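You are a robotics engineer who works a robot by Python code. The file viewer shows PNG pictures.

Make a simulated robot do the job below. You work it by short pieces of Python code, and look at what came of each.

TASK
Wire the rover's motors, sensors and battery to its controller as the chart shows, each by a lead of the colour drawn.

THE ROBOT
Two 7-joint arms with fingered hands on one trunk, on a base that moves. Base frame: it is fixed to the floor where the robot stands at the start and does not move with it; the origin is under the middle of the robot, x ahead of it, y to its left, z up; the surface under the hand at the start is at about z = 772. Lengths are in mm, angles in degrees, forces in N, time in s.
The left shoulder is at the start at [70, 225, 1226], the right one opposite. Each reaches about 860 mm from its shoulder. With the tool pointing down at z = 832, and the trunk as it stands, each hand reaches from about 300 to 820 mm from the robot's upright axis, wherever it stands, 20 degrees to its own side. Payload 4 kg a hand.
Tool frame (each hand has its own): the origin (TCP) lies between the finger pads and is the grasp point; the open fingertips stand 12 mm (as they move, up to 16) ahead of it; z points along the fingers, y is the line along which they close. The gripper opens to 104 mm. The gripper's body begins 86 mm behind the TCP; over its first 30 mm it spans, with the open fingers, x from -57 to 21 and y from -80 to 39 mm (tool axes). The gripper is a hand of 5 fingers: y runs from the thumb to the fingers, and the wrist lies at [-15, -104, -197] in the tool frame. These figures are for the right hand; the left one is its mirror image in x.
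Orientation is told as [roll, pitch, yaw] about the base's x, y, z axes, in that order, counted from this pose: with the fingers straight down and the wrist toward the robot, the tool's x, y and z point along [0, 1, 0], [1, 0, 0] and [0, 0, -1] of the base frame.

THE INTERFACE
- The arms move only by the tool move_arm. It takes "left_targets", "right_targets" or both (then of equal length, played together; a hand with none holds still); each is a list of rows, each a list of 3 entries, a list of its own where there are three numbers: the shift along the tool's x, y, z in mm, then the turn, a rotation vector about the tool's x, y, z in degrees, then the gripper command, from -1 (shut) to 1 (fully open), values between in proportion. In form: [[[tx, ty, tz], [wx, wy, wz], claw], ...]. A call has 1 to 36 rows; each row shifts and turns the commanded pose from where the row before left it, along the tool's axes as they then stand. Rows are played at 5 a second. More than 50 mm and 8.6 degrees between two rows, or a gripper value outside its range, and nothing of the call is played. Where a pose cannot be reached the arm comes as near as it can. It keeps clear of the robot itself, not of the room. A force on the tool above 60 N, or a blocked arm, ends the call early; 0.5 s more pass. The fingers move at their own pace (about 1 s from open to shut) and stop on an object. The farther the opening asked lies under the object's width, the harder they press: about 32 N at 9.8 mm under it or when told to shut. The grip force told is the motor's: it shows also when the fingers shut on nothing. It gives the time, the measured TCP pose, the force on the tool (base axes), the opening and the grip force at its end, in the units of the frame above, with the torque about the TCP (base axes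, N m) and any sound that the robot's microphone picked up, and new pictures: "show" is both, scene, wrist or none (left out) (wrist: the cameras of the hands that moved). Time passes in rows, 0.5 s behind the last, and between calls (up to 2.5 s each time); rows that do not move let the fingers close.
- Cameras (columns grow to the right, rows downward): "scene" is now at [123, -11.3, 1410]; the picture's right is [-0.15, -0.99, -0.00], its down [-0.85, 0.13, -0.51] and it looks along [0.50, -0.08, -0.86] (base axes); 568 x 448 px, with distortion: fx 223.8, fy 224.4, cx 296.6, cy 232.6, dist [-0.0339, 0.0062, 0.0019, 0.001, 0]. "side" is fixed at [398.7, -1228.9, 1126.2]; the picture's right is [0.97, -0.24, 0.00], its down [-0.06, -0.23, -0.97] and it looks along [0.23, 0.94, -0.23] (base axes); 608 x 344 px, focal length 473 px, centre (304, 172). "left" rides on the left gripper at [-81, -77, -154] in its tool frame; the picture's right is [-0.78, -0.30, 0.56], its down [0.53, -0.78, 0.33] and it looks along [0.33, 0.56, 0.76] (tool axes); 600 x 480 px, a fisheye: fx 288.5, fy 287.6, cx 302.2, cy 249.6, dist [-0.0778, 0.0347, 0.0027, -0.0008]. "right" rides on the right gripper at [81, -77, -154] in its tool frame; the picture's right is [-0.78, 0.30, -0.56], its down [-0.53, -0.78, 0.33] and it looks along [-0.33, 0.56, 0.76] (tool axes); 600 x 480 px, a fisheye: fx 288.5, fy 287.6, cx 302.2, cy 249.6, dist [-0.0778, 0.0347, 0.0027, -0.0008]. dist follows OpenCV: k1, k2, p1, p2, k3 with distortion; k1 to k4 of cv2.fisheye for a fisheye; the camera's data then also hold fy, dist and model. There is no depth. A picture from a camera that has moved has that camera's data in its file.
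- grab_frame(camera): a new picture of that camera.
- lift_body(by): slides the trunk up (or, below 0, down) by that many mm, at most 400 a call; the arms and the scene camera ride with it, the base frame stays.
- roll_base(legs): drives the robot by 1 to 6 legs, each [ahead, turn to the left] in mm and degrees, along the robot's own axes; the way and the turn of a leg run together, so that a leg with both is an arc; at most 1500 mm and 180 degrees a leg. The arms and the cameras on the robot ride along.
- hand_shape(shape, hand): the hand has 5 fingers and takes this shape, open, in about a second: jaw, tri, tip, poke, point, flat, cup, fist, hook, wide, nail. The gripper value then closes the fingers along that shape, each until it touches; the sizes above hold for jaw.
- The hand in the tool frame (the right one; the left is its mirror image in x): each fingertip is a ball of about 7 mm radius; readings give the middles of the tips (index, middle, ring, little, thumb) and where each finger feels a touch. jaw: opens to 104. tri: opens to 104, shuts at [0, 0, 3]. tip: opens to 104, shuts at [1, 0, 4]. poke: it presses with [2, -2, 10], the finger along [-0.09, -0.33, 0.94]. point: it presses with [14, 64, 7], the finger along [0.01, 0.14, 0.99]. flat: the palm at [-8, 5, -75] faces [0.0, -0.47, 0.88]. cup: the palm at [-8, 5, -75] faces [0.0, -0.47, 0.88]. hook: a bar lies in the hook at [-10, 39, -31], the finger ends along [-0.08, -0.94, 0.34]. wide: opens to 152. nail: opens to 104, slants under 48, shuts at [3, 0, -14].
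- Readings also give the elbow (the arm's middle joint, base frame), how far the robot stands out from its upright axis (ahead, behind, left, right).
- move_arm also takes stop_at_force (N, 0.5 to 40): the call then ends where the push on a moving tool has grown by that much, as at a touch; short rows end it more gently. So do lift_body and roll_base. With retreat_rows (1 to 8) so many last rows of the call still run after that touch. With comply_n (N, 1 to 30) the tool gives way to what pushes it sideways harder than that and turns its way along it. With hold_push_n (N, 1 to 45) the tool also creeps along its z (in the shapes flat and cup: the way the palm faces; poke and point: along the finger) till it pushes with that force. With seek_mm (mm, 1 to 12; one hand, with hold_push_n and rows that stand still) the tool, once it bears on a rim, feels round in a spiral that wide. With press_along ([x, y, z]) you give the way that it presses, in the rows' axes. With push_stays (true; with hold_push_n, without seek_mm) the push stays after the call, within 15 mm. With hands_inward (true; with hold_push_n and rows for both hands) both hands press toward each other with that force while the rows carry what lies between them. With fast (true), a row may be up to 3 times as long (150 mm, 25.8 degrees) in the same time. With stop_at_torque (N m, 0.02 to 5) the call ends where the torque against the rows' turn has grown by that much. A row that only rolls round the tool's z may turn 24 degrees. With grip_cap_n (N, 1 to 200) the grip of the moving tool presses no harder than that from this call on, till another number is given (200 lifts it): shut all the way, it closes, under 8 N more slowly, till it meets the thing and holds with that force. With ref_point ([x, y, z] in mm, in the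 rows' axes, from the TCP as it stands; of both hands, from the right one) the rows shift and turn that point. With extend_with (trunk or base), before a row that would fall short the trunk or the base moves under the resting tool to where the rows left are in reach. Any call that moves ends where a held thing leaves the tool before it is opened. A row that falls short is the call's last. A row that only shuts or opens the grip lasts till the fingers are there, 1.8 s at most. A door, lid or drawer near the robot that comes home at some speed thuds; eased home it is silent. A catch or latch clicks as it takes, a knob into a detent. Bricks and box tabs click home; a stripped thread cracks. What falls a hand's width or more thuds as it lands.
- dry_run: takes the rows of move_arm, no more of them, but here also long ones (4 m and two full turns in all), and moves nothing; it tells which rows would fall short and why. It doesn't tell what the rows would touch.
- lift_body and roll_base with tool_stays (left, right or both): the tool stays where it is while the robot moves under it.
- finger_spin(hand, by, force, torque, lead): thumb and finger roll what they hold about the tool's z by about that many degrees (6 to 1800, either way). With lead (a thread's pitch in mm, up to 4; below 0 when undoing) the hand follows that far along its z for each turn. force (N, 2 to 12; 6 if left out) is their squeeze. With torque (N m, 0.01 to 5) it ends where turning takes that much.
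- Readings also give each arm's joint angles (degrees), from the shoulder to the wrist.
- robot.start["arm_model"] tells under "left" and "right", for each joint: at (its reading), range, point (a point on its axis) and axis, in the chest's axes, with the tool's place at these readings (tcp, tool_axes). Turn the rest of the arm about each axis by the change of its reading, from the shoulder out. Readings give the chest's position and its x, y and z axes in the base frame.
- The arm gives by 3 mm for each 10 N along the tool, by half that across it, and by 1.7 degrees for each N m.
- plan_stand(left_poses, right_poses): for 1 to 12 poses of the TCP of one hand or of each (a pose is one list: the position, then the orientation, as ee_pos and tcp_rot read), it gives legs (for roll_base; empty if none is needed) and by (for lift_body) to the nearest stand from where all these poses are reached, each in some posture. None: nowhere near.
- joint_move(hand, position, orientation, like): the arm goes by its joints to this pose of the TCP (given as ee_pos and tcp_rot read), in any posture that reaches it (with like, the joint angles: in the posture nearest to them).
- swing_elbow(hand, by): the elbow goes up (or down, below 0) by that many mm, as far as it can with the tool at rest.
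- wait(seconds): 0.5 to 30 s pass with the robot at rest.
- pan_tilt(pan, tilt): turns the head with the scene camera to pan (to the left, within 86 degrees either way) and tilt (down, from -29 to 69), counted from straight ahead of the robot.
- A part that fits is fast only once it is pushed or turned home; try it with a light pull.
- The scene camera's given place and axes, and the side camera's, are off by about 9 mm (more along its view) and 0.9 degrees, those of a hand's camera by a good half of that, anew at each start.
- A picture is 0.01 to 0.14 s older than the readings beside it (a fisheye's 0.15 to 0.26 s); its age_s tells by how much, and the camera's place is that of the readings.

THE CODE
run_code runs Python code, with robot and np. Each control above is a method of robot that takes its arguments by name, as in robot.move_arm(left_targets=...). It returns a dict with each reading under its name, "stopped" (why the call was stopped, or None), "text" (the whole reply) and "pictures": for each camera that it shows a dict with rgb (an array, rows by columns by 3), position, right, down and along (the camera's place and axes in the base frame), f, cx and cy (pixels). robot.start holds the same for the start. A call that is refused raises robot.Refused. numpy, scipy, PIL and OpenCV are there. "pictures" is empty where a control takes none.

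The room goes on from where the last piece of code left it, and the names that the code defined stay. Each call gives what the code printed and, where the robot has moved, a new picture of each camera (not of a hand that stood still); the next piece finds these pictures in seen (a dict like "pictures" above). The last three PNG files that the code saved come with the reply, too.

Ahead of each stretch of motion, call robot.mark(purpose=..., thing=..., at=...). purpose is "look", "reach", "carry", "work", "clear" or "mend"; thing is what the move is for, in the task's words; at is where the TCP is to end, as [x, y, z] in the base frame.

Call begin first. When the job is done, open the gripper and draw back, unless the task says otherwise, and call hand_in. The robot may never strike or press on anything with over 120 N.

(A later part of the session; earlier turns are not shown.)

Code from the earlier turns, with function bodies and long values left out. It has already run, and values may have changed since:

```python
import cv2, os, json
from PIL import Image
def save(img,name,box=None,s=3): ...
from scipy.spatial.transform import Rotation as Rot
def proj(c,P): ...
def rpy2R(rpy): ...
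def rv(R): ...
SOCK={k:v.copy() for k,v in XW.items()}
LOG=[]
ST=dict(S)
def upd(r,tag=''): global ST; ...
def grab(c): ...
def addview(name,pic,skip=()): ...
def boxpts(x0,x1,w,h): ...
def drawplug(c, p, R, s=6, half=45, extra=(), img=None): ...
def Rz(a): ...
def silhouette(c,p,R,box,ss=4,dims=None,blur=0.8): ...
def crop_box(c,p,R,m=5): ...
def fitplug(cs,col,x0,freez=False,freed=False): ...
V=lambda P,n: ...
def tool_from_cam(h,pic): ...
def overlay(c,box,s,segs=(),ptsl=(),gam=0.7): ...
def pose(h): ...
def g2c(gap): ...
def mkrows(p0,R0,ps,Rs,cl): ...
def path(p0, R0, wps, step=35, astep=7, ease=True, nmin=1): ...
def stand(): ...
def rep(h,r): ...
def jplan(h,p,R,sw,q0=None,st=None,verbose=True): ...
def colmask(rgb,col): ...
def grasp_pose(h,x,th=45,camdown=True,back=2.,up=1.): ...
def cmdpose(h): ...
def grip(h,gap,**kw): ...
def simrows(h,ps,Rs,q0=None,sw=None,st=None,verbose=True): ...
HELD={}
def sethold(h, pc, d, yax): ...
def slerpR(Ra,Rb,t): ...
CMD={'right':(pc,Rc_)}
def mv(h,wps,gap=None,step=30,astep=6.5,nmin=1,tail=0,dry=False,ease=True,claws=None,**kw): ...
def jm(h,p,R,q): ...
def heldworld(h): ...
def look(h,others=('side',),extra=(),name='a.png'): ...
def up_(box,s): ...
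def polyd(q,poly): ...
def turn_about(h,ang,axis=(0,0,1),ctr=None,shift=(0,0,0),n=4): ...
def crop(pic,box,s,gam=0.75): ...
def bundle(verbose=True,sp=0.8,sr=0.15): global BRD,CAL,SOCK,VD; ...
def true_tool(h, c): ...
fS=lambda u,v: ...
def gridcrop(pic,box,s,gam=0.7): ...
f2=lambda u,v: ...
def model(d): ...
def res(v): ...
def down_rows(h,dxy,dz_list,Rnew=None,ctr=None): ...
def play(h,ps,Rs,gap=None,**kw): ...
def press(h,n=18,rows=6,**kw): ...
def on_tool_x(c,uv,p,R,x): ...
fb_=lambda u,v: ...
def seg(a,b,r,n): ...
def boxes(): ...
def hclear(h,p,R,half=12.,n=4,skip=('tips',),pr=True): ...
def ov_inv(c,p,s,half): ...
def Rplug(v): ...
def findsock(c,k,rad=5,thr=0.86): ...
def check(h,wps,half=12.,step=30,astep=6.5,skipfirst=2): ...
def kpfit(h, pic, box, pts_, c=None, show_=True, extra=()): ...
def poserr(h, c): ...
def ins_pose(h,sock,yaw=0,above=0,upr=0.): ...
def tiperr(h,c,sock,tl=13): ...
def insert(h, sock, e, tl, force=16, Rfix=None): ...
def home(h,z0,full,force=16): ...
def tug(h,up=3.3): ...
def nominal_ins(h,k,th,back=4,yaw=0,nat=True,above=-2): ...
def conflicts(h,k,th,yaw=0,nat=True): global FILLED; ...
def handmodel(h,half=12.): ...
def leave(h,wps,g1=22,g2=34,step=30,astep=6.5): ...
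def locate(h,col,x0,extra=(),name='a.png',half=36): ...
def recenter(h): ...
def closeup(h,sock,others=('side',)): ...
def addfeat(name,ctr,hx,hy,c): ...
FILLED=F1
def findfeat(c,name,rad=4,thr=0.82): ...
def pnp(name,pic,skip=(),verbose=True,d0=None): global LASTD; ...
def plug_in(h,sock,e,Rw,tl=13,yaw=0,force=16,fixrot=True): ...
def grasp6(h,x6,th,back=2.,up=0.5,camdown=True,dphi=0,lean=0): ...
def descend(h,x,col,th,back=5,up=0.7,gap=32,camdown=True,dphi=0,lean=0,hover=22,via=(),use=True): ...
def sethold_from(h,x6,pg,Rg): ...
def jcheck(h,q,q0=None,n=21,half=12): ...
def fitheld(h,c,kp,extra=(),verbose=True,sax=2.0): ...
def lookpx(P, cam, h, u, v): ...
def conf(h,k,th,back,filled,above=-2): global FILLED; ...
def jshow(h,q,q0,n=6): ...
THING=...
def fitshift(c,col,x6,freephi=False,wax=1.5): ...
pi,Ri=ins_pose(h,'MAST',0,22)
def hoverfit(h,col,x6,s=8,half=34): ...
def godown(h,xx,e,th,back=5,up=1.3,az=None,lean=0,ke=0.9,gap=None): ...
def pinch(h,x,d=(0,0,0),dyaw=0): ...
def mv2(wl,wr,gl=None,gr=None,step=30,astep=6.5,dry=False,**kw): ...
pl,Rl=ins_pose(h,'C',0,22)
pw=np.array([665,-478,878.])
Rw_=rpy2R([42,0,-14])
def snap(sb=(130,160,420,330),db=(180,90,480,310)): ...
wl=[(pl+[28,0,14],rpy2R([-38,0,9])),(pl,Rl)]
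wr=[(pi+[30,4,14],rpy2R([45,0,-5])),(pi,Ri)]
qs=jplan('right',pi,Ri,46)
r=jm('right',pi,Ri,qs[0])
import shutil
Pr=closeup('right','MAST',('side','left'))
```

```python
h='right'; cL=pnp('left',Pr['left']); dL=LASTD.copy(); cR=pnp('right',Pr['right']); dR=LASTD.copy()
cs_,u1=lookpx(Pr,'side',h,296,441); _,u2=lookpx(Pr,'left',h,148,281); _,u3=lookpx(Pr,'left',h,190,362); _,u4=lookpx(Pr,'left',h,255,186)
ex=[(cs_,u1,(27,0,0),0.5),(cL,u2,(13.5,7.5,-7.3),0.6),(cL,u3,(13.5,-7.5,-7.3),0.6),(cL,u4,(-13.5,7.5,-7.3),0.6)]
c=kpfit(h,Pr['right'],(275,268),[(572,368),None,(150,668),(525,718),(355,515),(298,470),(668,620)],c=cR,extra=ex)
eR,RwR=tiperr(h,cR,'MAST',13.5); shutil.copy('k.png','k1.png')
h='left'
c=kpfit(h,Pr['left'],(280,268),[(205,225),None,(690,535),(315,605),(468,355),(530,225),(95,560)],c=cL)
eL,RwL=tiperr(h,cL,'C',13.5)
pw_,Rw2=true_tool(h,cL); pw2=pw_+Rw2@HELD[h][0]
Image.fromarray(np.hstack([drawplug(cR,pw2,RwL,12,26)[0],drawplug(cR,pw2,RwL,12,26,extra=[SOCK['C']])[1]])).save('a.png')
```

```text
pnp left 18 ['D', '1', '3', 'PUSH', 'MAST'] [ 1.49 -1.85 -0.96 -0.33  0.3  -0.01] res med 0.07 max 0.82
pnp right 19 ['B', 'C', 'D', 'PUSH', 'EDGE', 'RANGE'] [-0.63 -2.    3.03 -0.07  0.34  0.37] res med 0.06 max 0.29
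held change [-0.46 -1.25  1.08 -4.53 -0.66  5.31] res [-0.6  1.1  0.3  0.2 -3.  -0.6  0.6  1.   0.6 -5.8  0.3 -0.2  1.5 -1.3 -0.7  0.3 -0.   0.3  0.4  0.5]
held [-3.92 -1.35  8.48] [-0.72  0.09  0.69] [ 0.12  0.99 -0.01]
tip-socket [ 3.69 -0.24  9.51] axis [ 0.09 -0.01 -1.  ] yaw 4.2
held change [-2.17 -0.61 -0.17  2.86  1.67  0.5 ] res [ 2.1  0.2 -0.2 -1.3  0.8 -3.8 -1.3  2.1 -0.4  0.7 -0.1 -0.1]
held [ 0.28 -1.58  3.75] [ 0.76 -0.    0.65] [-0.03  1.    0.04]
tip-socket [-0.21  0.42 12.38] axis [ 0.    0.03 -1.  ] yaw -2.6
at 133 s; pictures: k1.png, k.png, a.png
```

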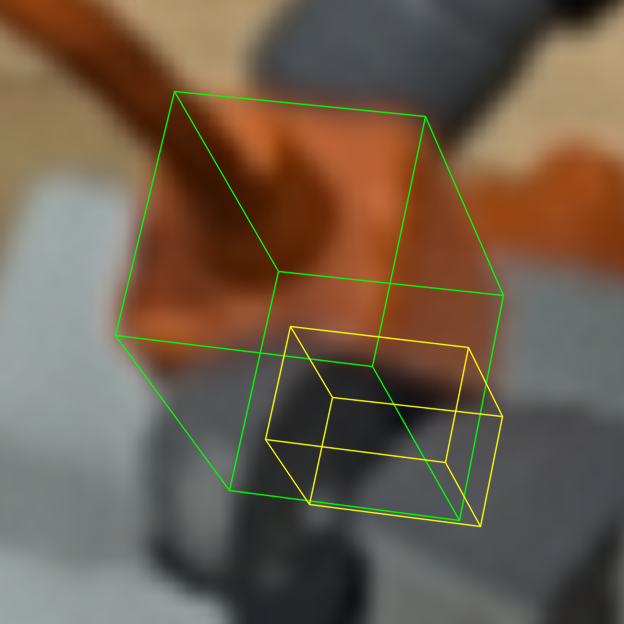

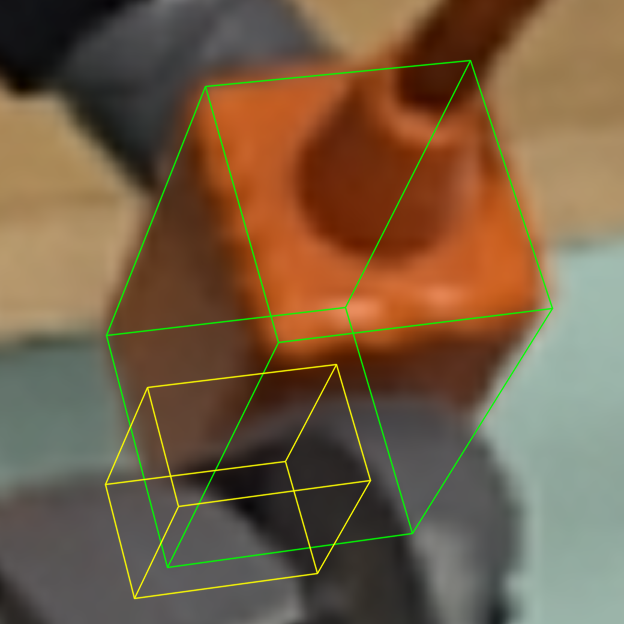

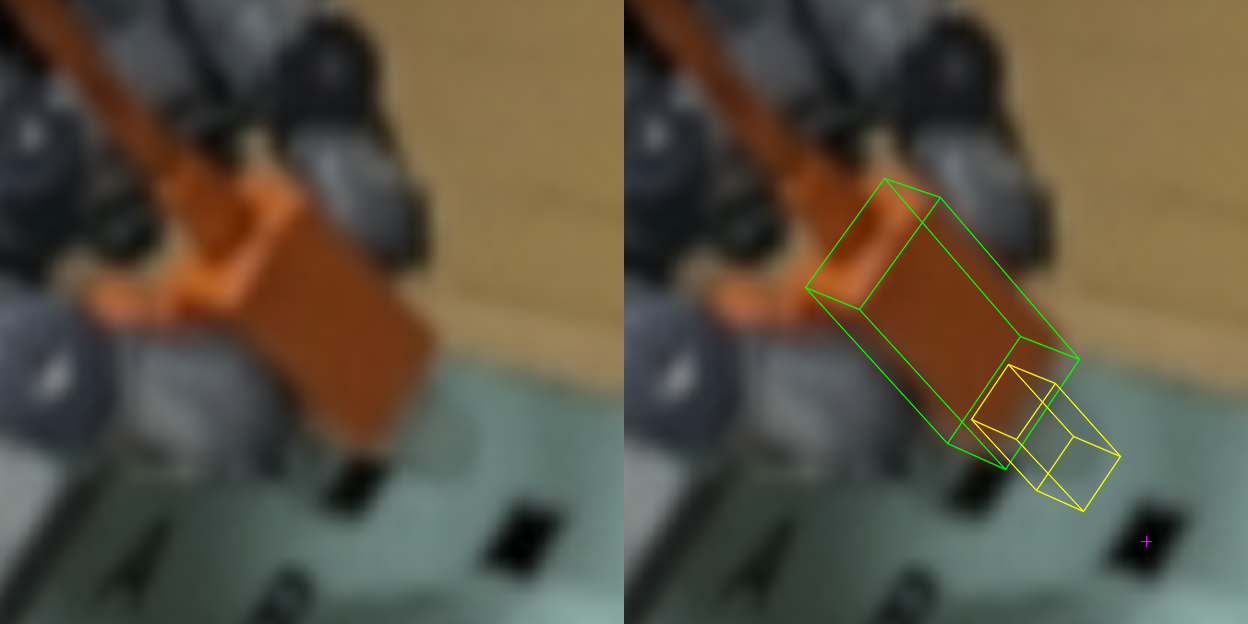

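```python
f=ov_inv(cR,pw2,12,26)
ex=[(cR,f(237,308),(-13.5,-7.5,7.3),0.4),(cR,f(303,200),(-13.5,7.5,7.3),0.4),(cR,f(442,342),(13.5,7.5,7.3),0.4),(cR,f(372,466),(13.5,-7.5,7.3),0.4)]
c=kpfit('left',Pr['left'],(280,268),[(205,225),None,(690,535),(315,605),(468,355),(530,225),(95,560)],c=cL,extra=ex)
eL,RwL=tiperr('left',cL,'C',13.5)
LASTD=dR; THING='orange lead'
out=plug_in('right','MAST',eR,RwR,13.5); print(out,FILLED)
Pr=look('right',('side','left'),[SOCK['MAST']])
```

```text
held change [-1.05 -0.48 -0.53 -0.56  0.17  0.72] res [ 1.8  0.3 -0.1 -1.   0.8 -3.2 -1.4  2.3 -0.2  1.2 -0.7 -0.4 -2.4 -0.1  0.4 -1.3  0.8  2.4  0.1 -0.4]
held [-0.16 -2.03  2.64] [0.76 0.01 0.65] [-0.03  1.    0.02]
tip-socket [-0.33  1.01 13.45] axis [ 0.01  0.03 -1.  ] yaw -2.1
t 133.7 stop: None | pos [ 582.4 -496.2  848.4] rpy [46.5  3.7 -2.8] F [0.0, -0.7, 0.9] gap 15.4 32.2
   q [-20.6, 44.9, -11.9, 106.3, 78.2, -28.7, 11.5] sw 47 clear 111/216 chest z 1308.6
    left_touch : [[-1.8, 8.8, 3.3], None, None, None, [0.7, -8.2, 2.0]]
    right_touch : [[1.5, 6.1, 1.5], None, None, None, [1.3, -8.5, 1.5]]
    right joints allow a turn about the tool's z of : [0.0, 0.0]
pnp right 21 ['B', 'C', 'D', 'PUSH', 'EDGE', 'RANGE'] [ 0.19 -0.98  1.42 -0.07  0.01  0.06] res med 0.06 max 0.50
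tip-socket [-1.84 -1.03  3.52] axis [ 0.03 -0.   -1.  ] yaw 1.7
t 135.9 stop: stopped in row 5 (right hand): the force on the tool changed by as much as was asked; the commanded pose now lies on the row's line, as far along as the tool got | pos [ 587.5 -493.1  845. ] rpy [46.6  3.6 -2.6] F [-0.8, 0.2, 1.2] gap 15.4 31.7
   q [-19.6, 44.2, -12.7, 105.1, 78.4, -28.8, 10.7] sw 46 clear 110/213 chest z 1308.6
    left_touch : [[-1.3, 7.8, 3.8], None, None, None, [-0.1, -8.0, 1.1]]
    right_touch : [[1.8, 6.5, 2.1], None, None, None, [2.4, -8.6, 1.7]]
    right joints allow a turn about the tool's z of : [0.0, 0.0]
    stopped in row 5 (right hand) : the force on the tool changed by as much as was asked; the commanded pose now lies on the row's line, as far along as the tool got
   went 3.7, tip in 0.2 of 13.5
(np.float64(848.6578128083567), np.float64(17.016341462465334)) {'BAT', 'POW', '4', 'TOUCH'}
at 136 s; pictures: scene, right, side, k.png, a.png
```

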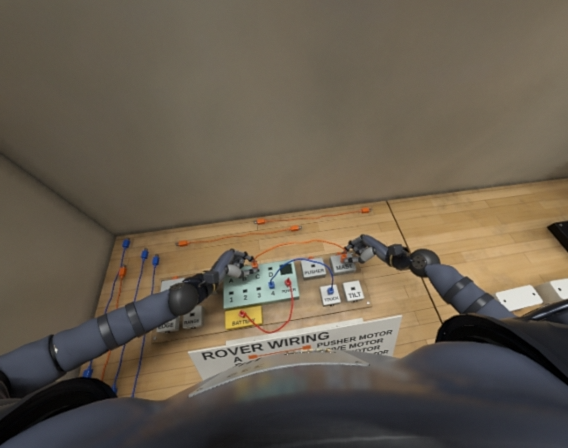

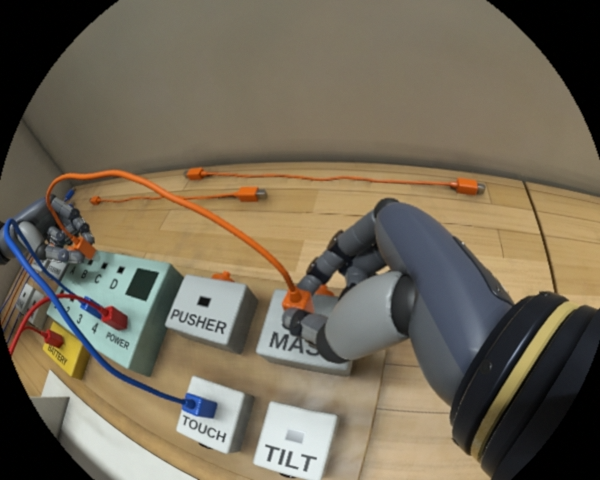

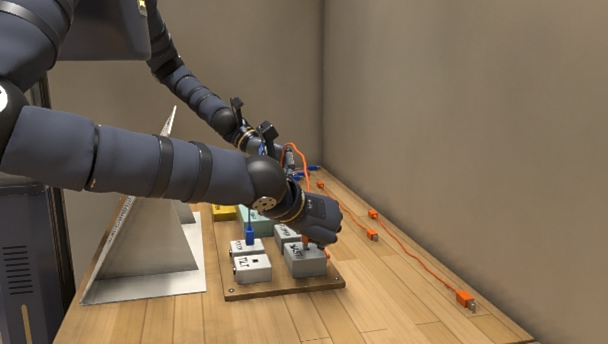

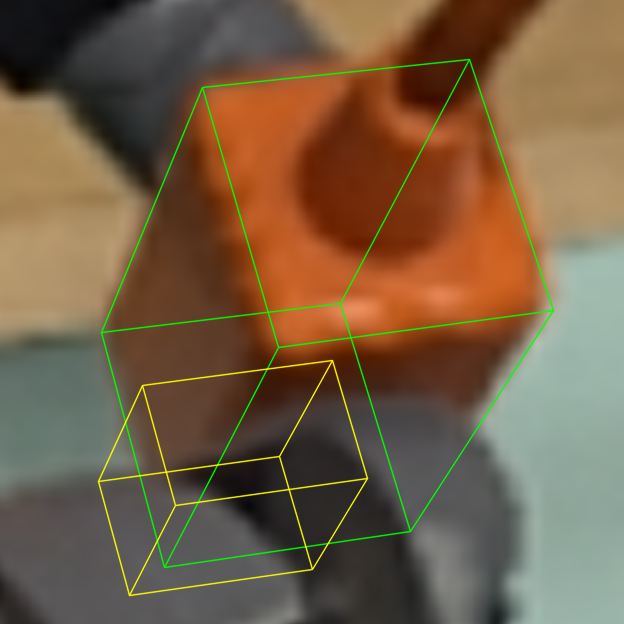

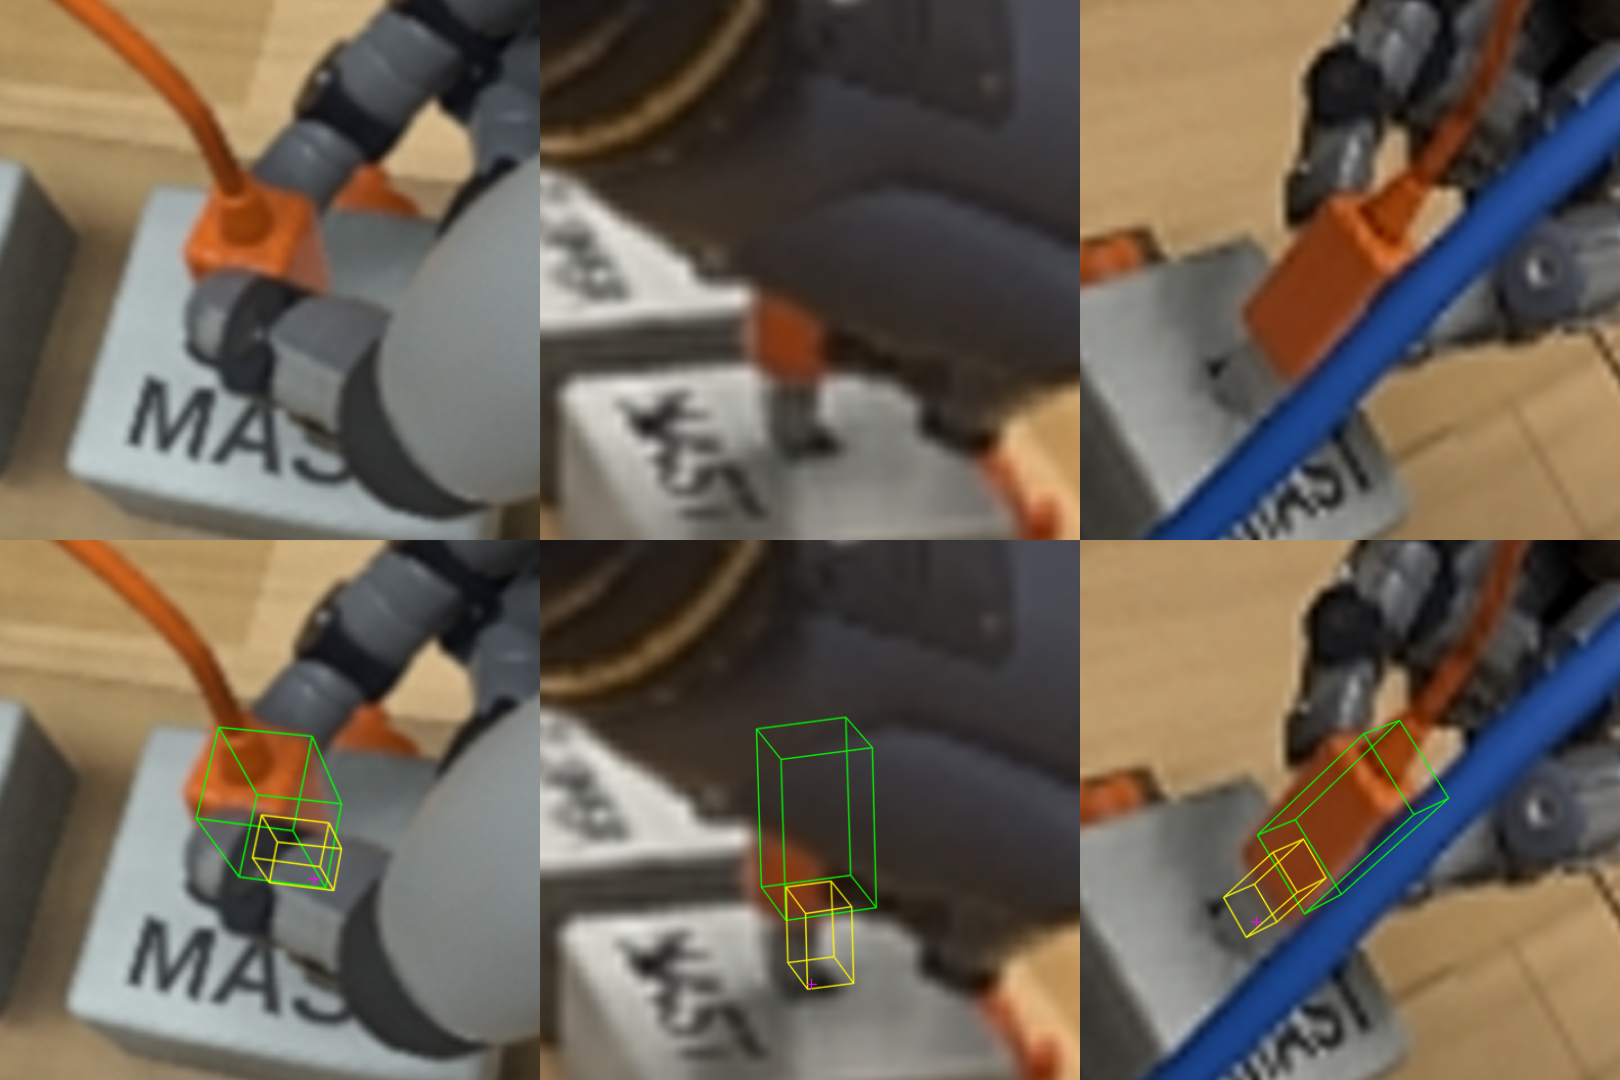

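```python
h='right'; Pr=closeup(h,'MAST',('side','left')); cR=pnp('right',Pr['right'],d0=dR); dR=LASTD.copy(); cL=pnp('left',Pr['left'],d0=dL); dL=LASTD.copy()
print(CMD[h][0],cmdpose(h)[0],pose(h)[0],true_tool(h,cR)[0],ST['right_fingertips'])
def zoom(c,p,s=16,half=20,gam=0.8,extra=()):
    cc=dict(c); cc['rgb']=(255*(c['rgb']/255.)**gam).astype(np.uint8); im=drawplug(cc,p,np.eye(3),s,half)[0]; u=proj(c,p)[0]; u0=np.round(u)-half
    for e in extra:
        q=(proj(c,e)[0]-u0+.5)*s-.5; cv2.drawMarker(im,(int(round(q[0])),int(round(q[1]))),(255,0,255),cv2.MARKER_CROSS,9,1)
    return im,ov_inv(c,p,s,half)
s0=SOCK['MAST']; cor=[s0+[a*4.5,b*6.5,0] for a in(-1,1) for b in(-1,1)]
i1,f1=zoom(V(Pr,'side'),s0+[0,0,10],20,16,extra=cor); i2,f2=zoom(cL,s0+[0,0,15],16,20,extra=cor)
Image.fromarray(np.hstack([i1,i2])).save('a.png')
```

```text
pnp right 21 ['B', 'C', 'D', 'PUSH', 'EDGE', 'RANGE'] [ 0.79  1.19  0.5  -0.05  0.17  0.12] res med 0.08 max 0.29
pnp left 17 ['D', '1', '3', 'PUSH'] [ 1.46 -2.06 -0.45 -0.34  0.29 -0.02] res med 0.08 max 0.87
[ 584.9  -494.71  843.04] [ 584.9  -494.71  843.04] [ 587.48 -493.07  844.97] [ 586.91 -494.27  843.58] [[1.1, 11.1, 1.7], [-7.8, -2.1, -59.7], [-24.5, -3.7, -66.0], [-37.2, -4.5, -71.4], [2.1, -13.0, 2.1]]
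at 136 s; pictures: scene, side, c.png, a.png
```

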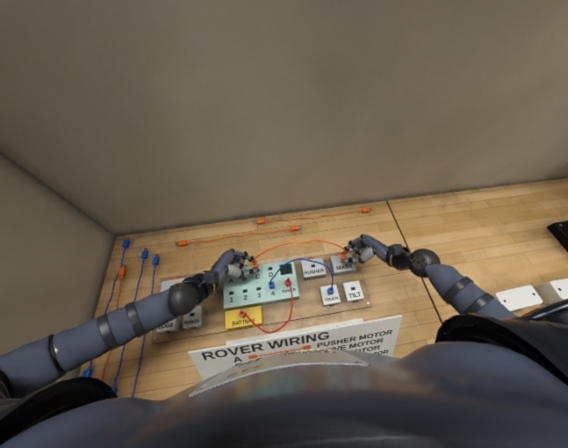

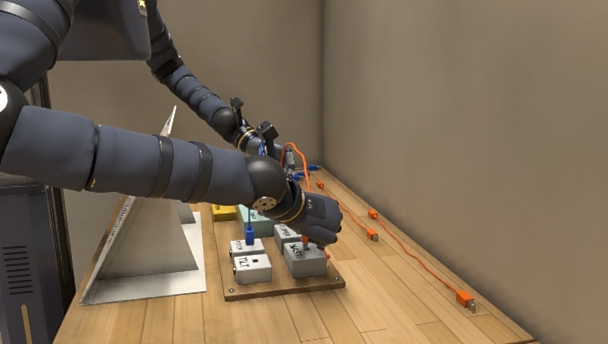

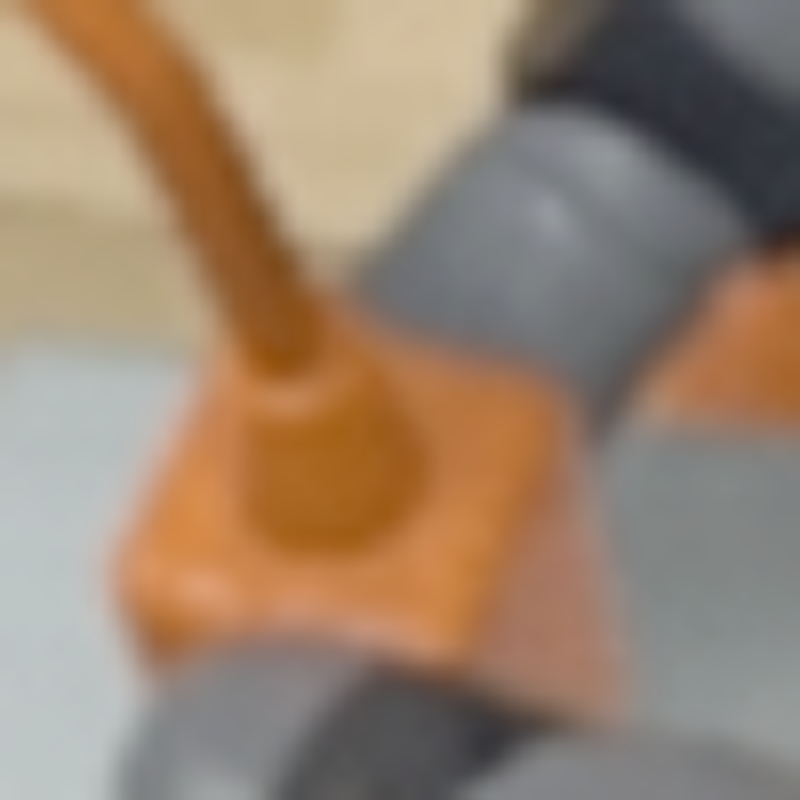

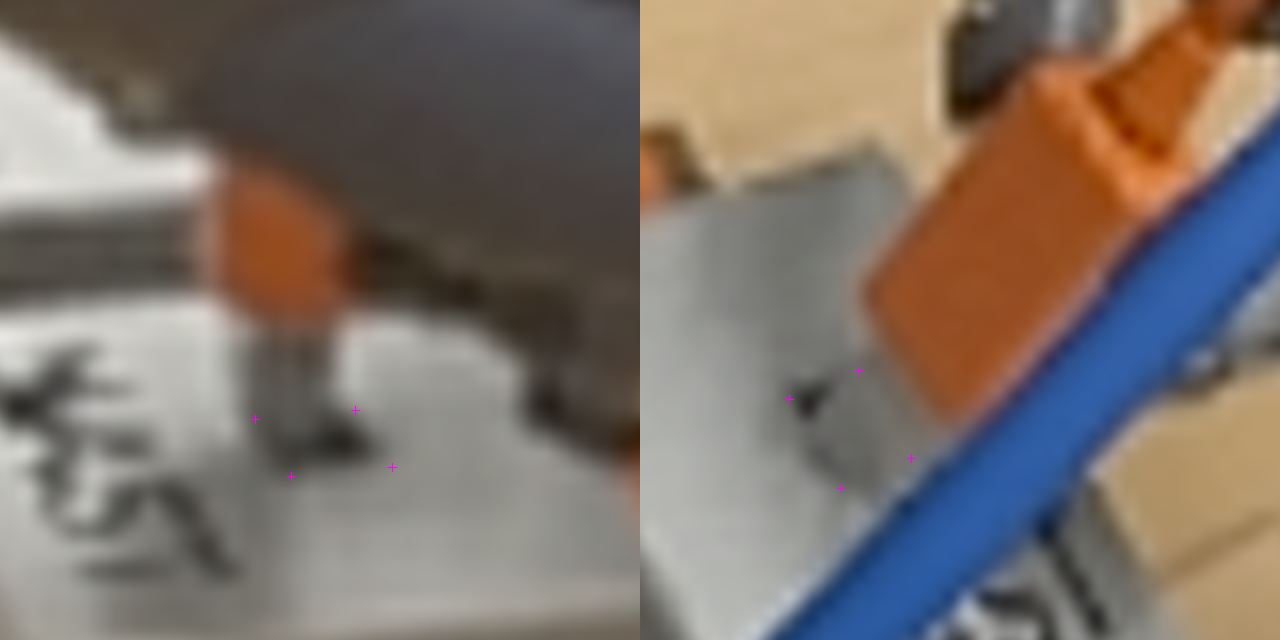

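```python
cS=V(Pr,'side')
ex=[(cS,f1(291,434),(27,0,0),0.7),(cS,f1(283,303),(13.5,0,0),0.6),(cL,f2(220,290),(13.5,7.5,-7.3),0.4),(cL,f2(310,430),(13.5,-7.5,-7.3),0.4),(cL,f2(395,70),(-13.5,7.5,-7.3),0.5),(cL,f2(492,225),(-13.5,-7.5,-7.3),0.5)]
for it in range(2): c=kpfit(h,Pr['right'],(275,268),[(580,383),None,(98,587),(465,675),(338,465),(285,365),None],c=cR,extra=ex)
eR,RwR=tiperr(h,cR,'MAST',13.5)
pt,Rt=true_tool(h,cR); pw=pt+Rt@HELD[h][0]
Image.fromarray(np.hstack([drawplug(cS,pw,RwR,16,20)[1],drawplug(cL,pw,RwR,16,20)[1]])).save('a.png')
```

```text
held change [-0.32 -0.35 -0.71  8.59 -1.96 -7.6 ] res [-1.1 -0.5  1.7  1.1 -2.9  0.6  0.5  2.4  0.2 -1.4  0.   1.   2.  -0.4 -0.4  0.2 -0.2  0.5  0.2 -0.9  0.5 -2.3]
held [-3.25 -1.78  8.78] [-0.75 -0.04  0.66] [-0.08  1.   -0.03]
held change [-0.02 -0.04 -0.01  0.45 -0.02 -0.17] res [-1.  -0.4  1.6  0.9 -3.1  0.6  0.5  2.4  0.1 -1.5 -0.   0.9  1.9 -0.4 -0.3  0.2 -0.2  0.5  0.2 -1.   0.5 -2.4]
held [-3.23 -1.82  8.77] [-0.75 -0.04  0.66] [-0.08  1.   -0.03]
tip-socket [-2.79  0.51 -0.33] axis [-0.11 -0.03 -0.99] yaw -7.5
at 136 s; pictures: k.png, a.png
```

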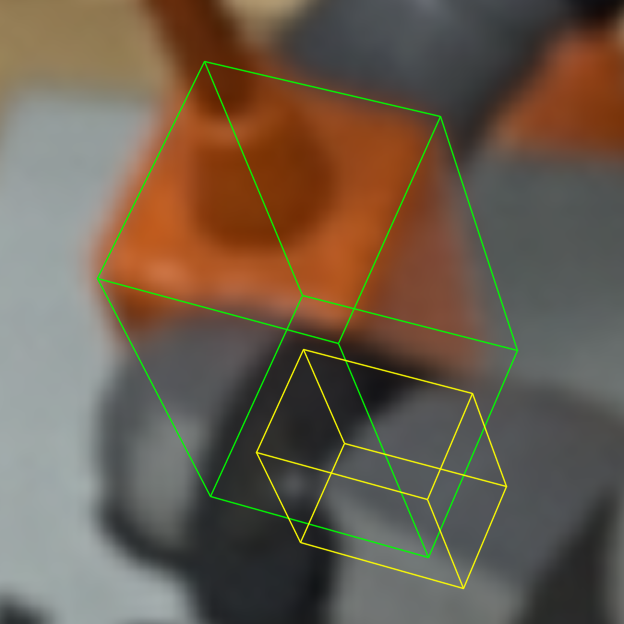

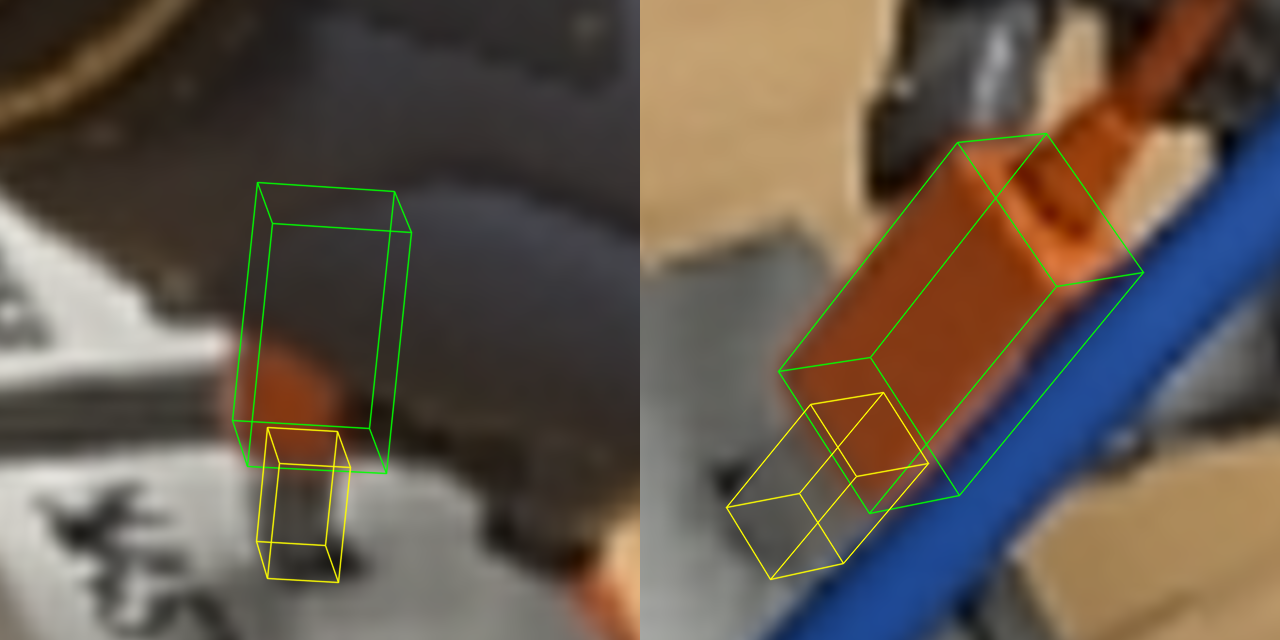

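```python
def realign(h,e,Rw,above=2.5,k=0.8,tl=13.5,yaw=0):
    p,R=CMD[h]; y=Rz(yaw)[:,0]; d=np.array([0,0,-1.]); Q=Rot.from_rotvec(k*rv(np.array([d,y,np.cross(d,y)]).T@Rw.T)).as_matrix()
    tip=p+R@(HELD[h][0]+HELD[h][1][:,0]*(13.5+tl)); pn=tip+Q@(p-tip)-[e[0],e[1],e[2]-above]
    return mv(h,[(p+[0,0,max(0,above-e[2])*0.7],R),(pn,Q@R)] if e[2]<1 else [(pn,Q@R)],step=4,nmin=3)
robot.mark(purpose='mend',thing=THING,at=(CMD[h][0]+[0,0,2]).tolist())
r=realign(h,eR+[0,0.6,0],RwR)
Pr=closeup(h,'MAST',('side','left')); cR=pnp('right',Pr['right'],d0=dR); dR=LASTD.copy(); cL=pnp('left',Pr['left'],d0=dL); dL=LASTD.copy(); cS=V(Pr,'side')
eR,RwR=tiperr(h,cR,'MAST',13.5); pt,Rt=true_tool(h,cR); pw=pt+Rt@HELD[h][0]
Image.fromarray(np.vstack([np.hstack([drawplug(cc,pw+[0,0,-8],RwR,14,20)[0] for cc in(cS,cL)]),np.hstack([drawplug(cc,pw,RwR,14,20,extra=cor)[1] for cc in(cS,cL)])])).save('a.png')
```

```text
t 136.8 stop: None | pos [ 586.5 -496.6  847.9] rpy [47.9 -1.2  2.9] F [-0.2, -0.3, 0.2] gap 15.3 31.9
   q [-19.0, 43.5, -11.2, 101.5, 94.6, -31.3, -10.3] sw 45 clear 112/212 chest z 1308.6
    left_touch : [[-0.4, 8.0, 3.2], None, None, None, [0.1, -8.3, 1.9]]
    right_touch : [[0.9, 8.1, 1.5], None, None, None, [-2.0, -8.4, 1.3]]
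    right joints allow a turn about the tool's z of : [0.0, -160.0]
pnp right 20 ['B', 'C', 'D', 'PUSH', 'EDGE', 'RANGE'] [ 0.44  0.83  1.21 -0.01  0.11  0.14] res med 0.07 max 0.24
pnp left 18 ['D', '1', '3', 'PUSH', 'MAST'] [ 1.44 -1.85 -0.96 -0.31  0.28 -0.01] res med 0.07 max 1.07
tip-socket [-0.35 -1.76  2.18] axis [-0.02 -0.01 -1.  ] yaw -1.9
at 137 s; pictures: scene, right, side, c.png, a.png
```

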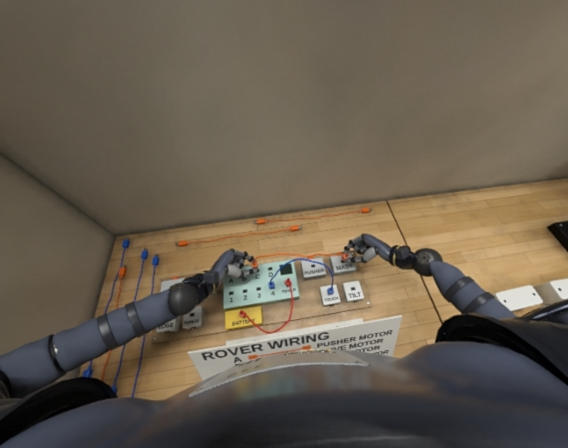

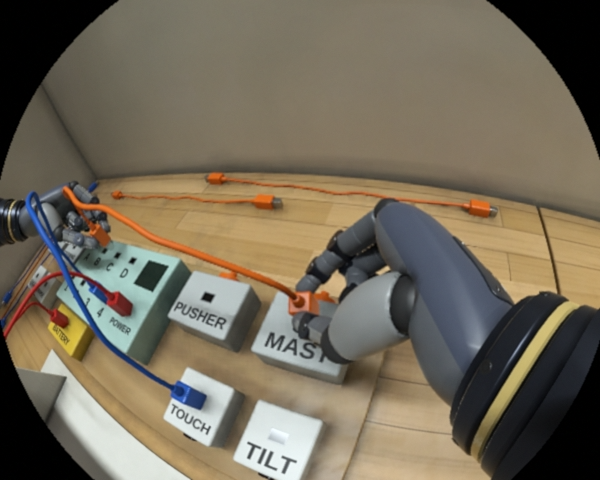

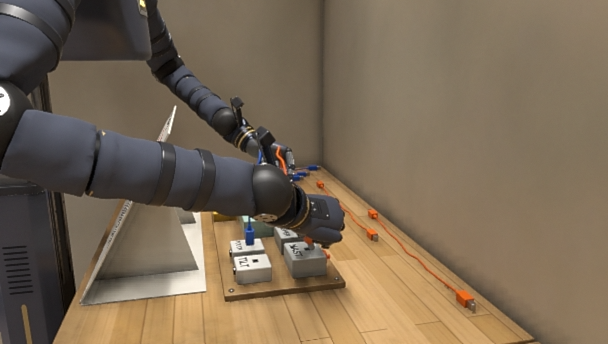

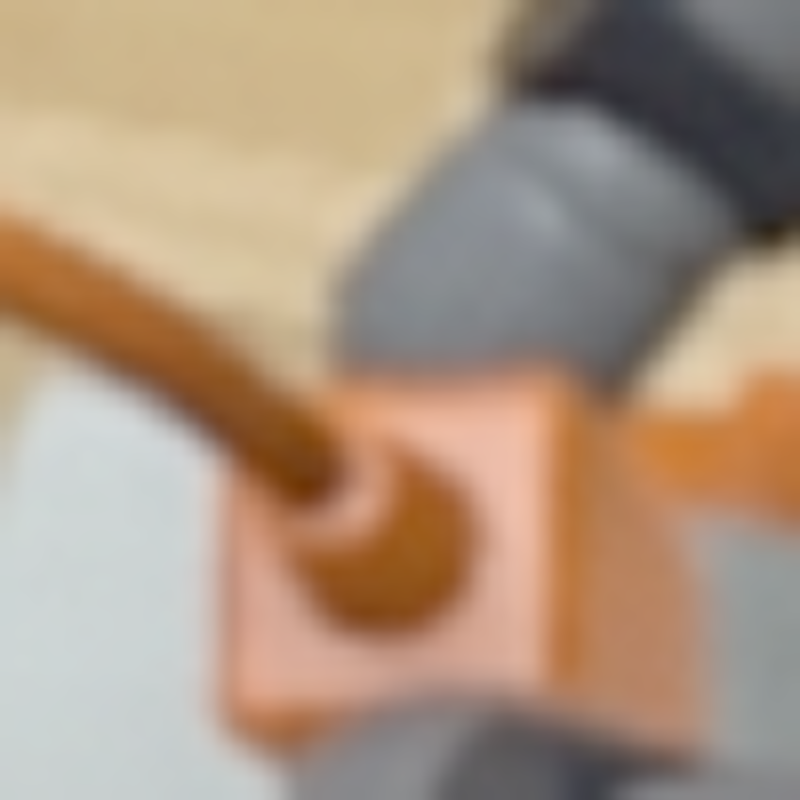

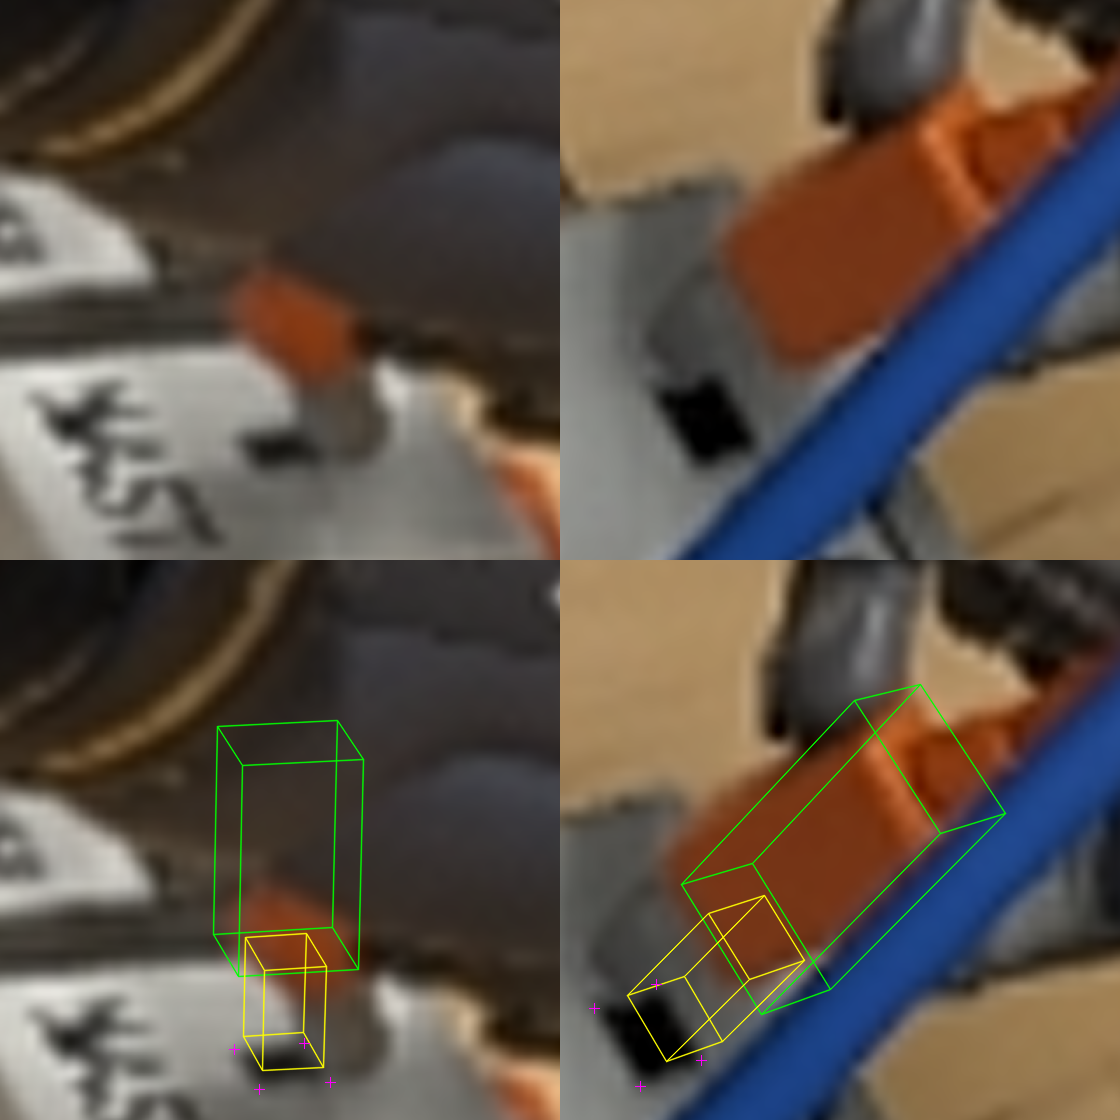

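```python
for t,r_ in LOG:
    if 'right_fingertips' in r_ and r_['right_finger_force']>10: print(r_['t'],t,r_['right_fingertips'][0],r_['right_fingertips'][4],r_['right_finger_gap'],r_['right_finger_force'])
print()
for t,r_ in LOG:
    if 'left_fingertips' in r_ and r_['left_finger_force']>10: print(r_['t'],t,r_['left_fingertips'][0],r_['left_fingertips'][4],r_['left_finger_gap'],r_['left_finger_force'])
print(LOG[-1][1]['text'])
```

```text
23.0 grip [0.9, 14.0, 4.6] [-0.3, -9.9, 2.7] 10.0 31.6
27.6 mv [0.9, 14.0, 4.6] [-0.3, -9.9, 2.7] 10.1 32.0
29.2 mv [0.9, 14.0, 4.6] [-0.3, -9.9, 2.7] 10.1 31.8
32.1 play [-0.4, 14.4, 3.8] [1.7, -10.2, 1.8] 9.7 32.1
33.4 press [1.4, 14.2, 2.6] [3.1, -9.8, 2.0] 11.1 32.1
34.3 play [1.3, 15.2, 3.8] [0.9, -9.0, 2.1] 10.7 32.5
88.1 grip [0.9, 12.8, 4.2] [-0.1, -12.0, 1.7] 13.0 31.8
92.0 grip [0.1, 13.0, 3.8] [-0.2, -12.3, 2.8] 10.7 14.8
95.2 mv [1.3, 12.8, 3.9] [0.2, -12.7, 3.7] 10.9 14.4
97.3 jm [1.3, 11.5, 4.2] [0.2, -12.7, 3.7] 10.9 14.2
98.6 mv [1.3, 11.5, 4.2] [0.2, -12.7, 3.7] 10.9 14.2
99.4 mv [1.3, 11.5, 4.2] [0.2, -12.7, 3.7] 10.9 14.4
101.9 play [1.3, 11.5, 4.2] [1.3, -10.2, 1.9] 9.7 31.9
103.4 press [1.3, 11.5, 3.4] [3.1, -11.6, 1.7] 10.2 32.0
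104.4 play [0.9, 12.0, 4.3] [0.6, -11.6, 2.9] 10.3 30.2
115.6 grip [1.0, 11.9, 2.9] [-1.2, -12.1, 0.9] 16.1 32.2
118.3 mv [1.0, 11.9, 2.9] [-0.3, -12.0, 0.7] 15.8 32.0
121.5 mv [1.0, 11.9, 2.9] [4.1, -12.3, 1.7] 15.4 31.8
123.2 mv [1.5, 12.2, 2.5] [2.1, -12.3, 1.3] 14.9 31.9
124.4 pinch [1.5, 12.2, 2.5] [2.1, -12.3, 1.3] 15.0 32.3
127.5 mv [1.1, 11.1, 1.7] [3.0, -12.4, 2.1] 16.2 31.6
129.4 jm [1.1, 11.1, 1.7] [1.7, -13.5, 2.1] 16.2 31.9
131.5 mv [1.1, 11.1, 1.7] [-1.2, -13.7, 2.4] 15.5 32.2
133.1 jm [1.1, 11.1, 1.7] [-1.2, -13.7, 2.4] 15.5 32.0
133.7 mv [1.1, 11.1, 1.7] [0.4, -13.2, 2.1] 15.4 32.2
135.9 play [1.1, 11.1, 1.7] [2.1, -13.0, 2.1] 15.4 31.7
136.8 mv [1.1, 11.1, 1.7] [-1.2, -11.8, 2.0] 15.3 31.9

48.0 grip [0.0, 14.4, 4.0] [-0.5, -10.4, 1.2] 9.5 32.1
50.3 mv [-0.5, 14.1, 3.6] [-0.5, -10.4, 1.2] 9.5 32.0
53.9 jm [-0.5, 14.1, 3.6] [-0.7, -9.8, 2.5] 9.5 32.6
55.6 mv [-0.5, 14.1, 3.6] [-0.7, -9.8, 2.5] 9.5 31.3
57.6 play [-0.5, 14.1, 3.6] [-0.7, -9.8, 2.5] 9.5 31.8
59.0 press [-0.5, 14.1, 3.6] [-1.6, -9.6, 3.0] 9.5 32.1
59.9 play [-0.5, 14.1, 3.6] [0.2, -9.9, 1.9] 9.8 31.8
70.2 grip [-0.4, 10.0, 4.2] [0.2, -14.7, 1.4] 8.8 32.4
74.2 mv [-0.8, 11.5, 4.1] [-0.6, -13.4, 2.4] 8.8 31.9
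75.3 mv [-0.8, 11.5, 4.1] [-0.8, -13.2, 1.4] 8.8 31.7
77.5 play [-0.8, 11.5, 4.1] [-0.8, -13.2, 1.4] 8.8 32.2
78.9 press [-0.8, 11.5, 4.1] [-1.7, -13.1, 1.8] 9.0 32.1
79.8 play [-0.8, 11.5, 4.1] [-1.8, -13.0, 2.3] 8.6 31.6
124.4 pinch [0.0, 12.2, 3.8] [-0.2, -14.2, 4.2] 11.6 27.3
127.5 mv [-1.0, 11.8, 3.6] [0.3, -12.8, 2.0] 12.2 14.4
129.4 jm [-1.0, 11.8, 3.6] [0.3, -12.8, 2.0] 12.2 14.4
131.5 mv [-1.0, 11.8, 3.6] [-1.4, -13.3, 1.8] 12.5 14.4
133.1 jm [-1.0, 11.8, 3.6] [0.3, -13.5, 1.8] 12.4 14.0
133.7 mv [-1.0, 11.8, 3.6] [0.3, -13.5, 1.8] 12.4 13.9
135.9 play [-1.0, 11.8, 3.6] [0.3, -13.5, 1.8] 12.4 14.1
136.8 mv [-1.0, 11.8, 3.6] [0.3, -13.5, 1.8] 12.4 14.2
t: 136.8
left_ee_pos: [595.3, -207.7, 855.8]
left_tcp_rot: [-48.0, -0.5, 0.2]
left_ft_force: [-0.5, -0.6, 0.2]
left_torque: [0.01, 0.02, -0.01]
left_finger_gap: 12.4
left_finger_force: 14.2
left_shape: tip
left_fingertips: [[-1.0, 11.8, 3.6], [8.3, -1.8, -58.7], [24.2, -3.9, -65.2], [36.9, -6.3, -70.5], [0.3, -13.5, 1.8]]
left_touch: [[-0.4, 8.0, 3.2], -, -, -, [0.1, -8.3, 1.9]]
left_joint angles: [17.7, 52.2, -70.6, 110.6, -18.0, -19.5, 122.5]
left_elbow: [347.5, 196.1, 1104.2]
right_ee_pos: [585.7, -496.9, 845.8]
right_tcp_rot: [47.9, -1.2, 2.9]
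right_ft_force: [-0.2, -0.3, 0.2]
right_torque: [0.03, -0.01, 0.0]
right_finger_gap: 15.3
right_finger_force: 31.9
right_shape: tip
right_fingertips: [[1.1, 11.1, 1.7], [-7.8, -2.1, -59.7], [-24.5, -3.7, -66.0], [-37.2, -4.5, -71.4], [-1.2, -11.8, 2.0]]
right_touch: [[0.9, 8.1, 1.5], -, -, -, [-2.0, -8.4, 1.3]]
right_joint angles: [-19.0, 43.5, -11.2, 101.5, 94.6, -31.3, -10.3]
right_elbow: [204.5, -729.9, 1072.8]
right joints allow a turn about the tool's z of: [0.0, -160.0]
trunk travel left (down, up): [-804.0, 136.0]
robot x, y, heading: [201.9, -279.2, -0.7]
stands out: [437.0, 270.0, 548.0, 526.0]
chest position: [200.2, -278.0, 1308.6]
chest axes: [[0.9999, -0.0126, -0.0002], [0.0126, 0.9999, 0.0001], [0.0002, -0.0001, 1.0]]
head pan, tilt: [-8.7, 59.6]
at 137 s; pictures: none, as the robot has not moved
```

```python
ims=[]
for i in range(3):
    r=upd(robot.wait(seconds=0.5),'wait'); print(r['t'],r['right_fingertips'][0],r['right_fingertips'][4],r['right_touch'],r['right_ee_pos'])
    ims.append(crop(grab('right'),(270,263,330,323),8,0.7))
Image.fromarray(np.hstack(ims)).save('a.png')
```

```text
137.8 [1.1, 11.1, 1.7] [-3.8, -11.4, 1.0] [[-0.1, 8.0, 2.2], None, None, None, [-2.0, -7.3, 2.4]] [585.6, -496.6, 845.9]
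138.8 [1.1, 11.1, 1.7] [-0.4, -12.5, 2.8] [[1.2, 7.9, 2.3], None, None, None, [0.7, -7.3, 1.8]] [585.6, -496.6, 845.8]
139.3 [1.1, 11.1, 1.7] [-0.4, -12.5, 2.8] [[1.4, 8.0, 2.0], None, None, None, [0.8, -7.4, 1.7]] [585.6, -496.6, 845.8]
at 139 s; pictures: scene, side, a.png
```

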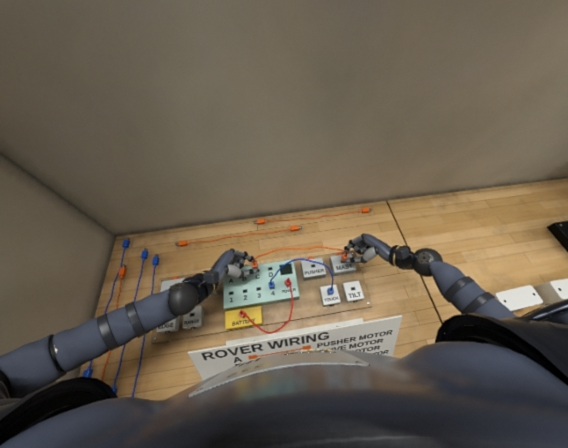

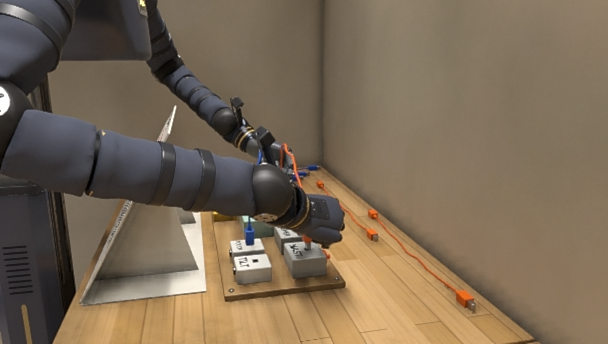

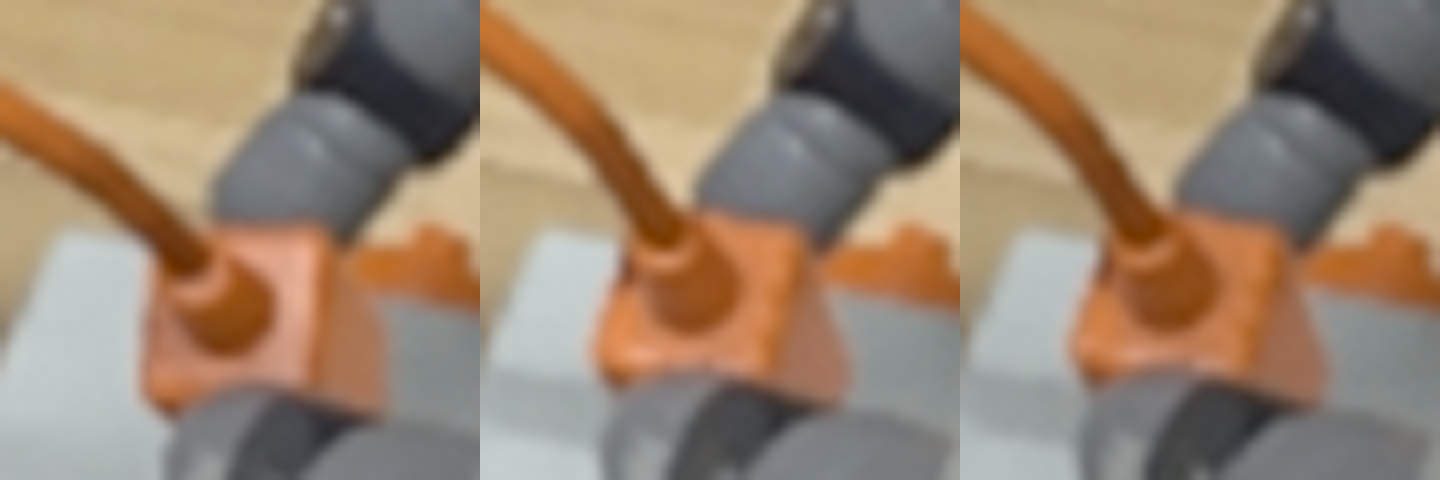

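```python
Pr=closeup(h,'MAST',('side','left')); cR=pnp('right',Pr['right'],d0=dR); dR=LASTD.copy(); cL=pnp('left',Pr['left'],d0=dL); dL=LASTD.copy(); cS=V(Pr,'side')
i1,f1=zoom(cS,s0+[0,0,10],20,16,extra=cor); i2,f2=zoom(cL,s0+[0,0,15],16,20,extra=cor)
Image.fromarray(np.hstack([i1,i2])).save('a.png')
```

```text
pnp right 20 ['B', 'C', 'D', 'PUSH', 'EDGE', 'RANGE'] [ 0.58  0.72  1.24 -0.03  0.1   0.15] res med 0.08 max 0.28
pnp left 17 ['D', '1', '3', 'PUSH'] [ 1.43 -1.99 -0.76 -0.35  0.29 -0.02] res med 0.08 max 0.88
at 139 s; pictures: c.png, a.png
```

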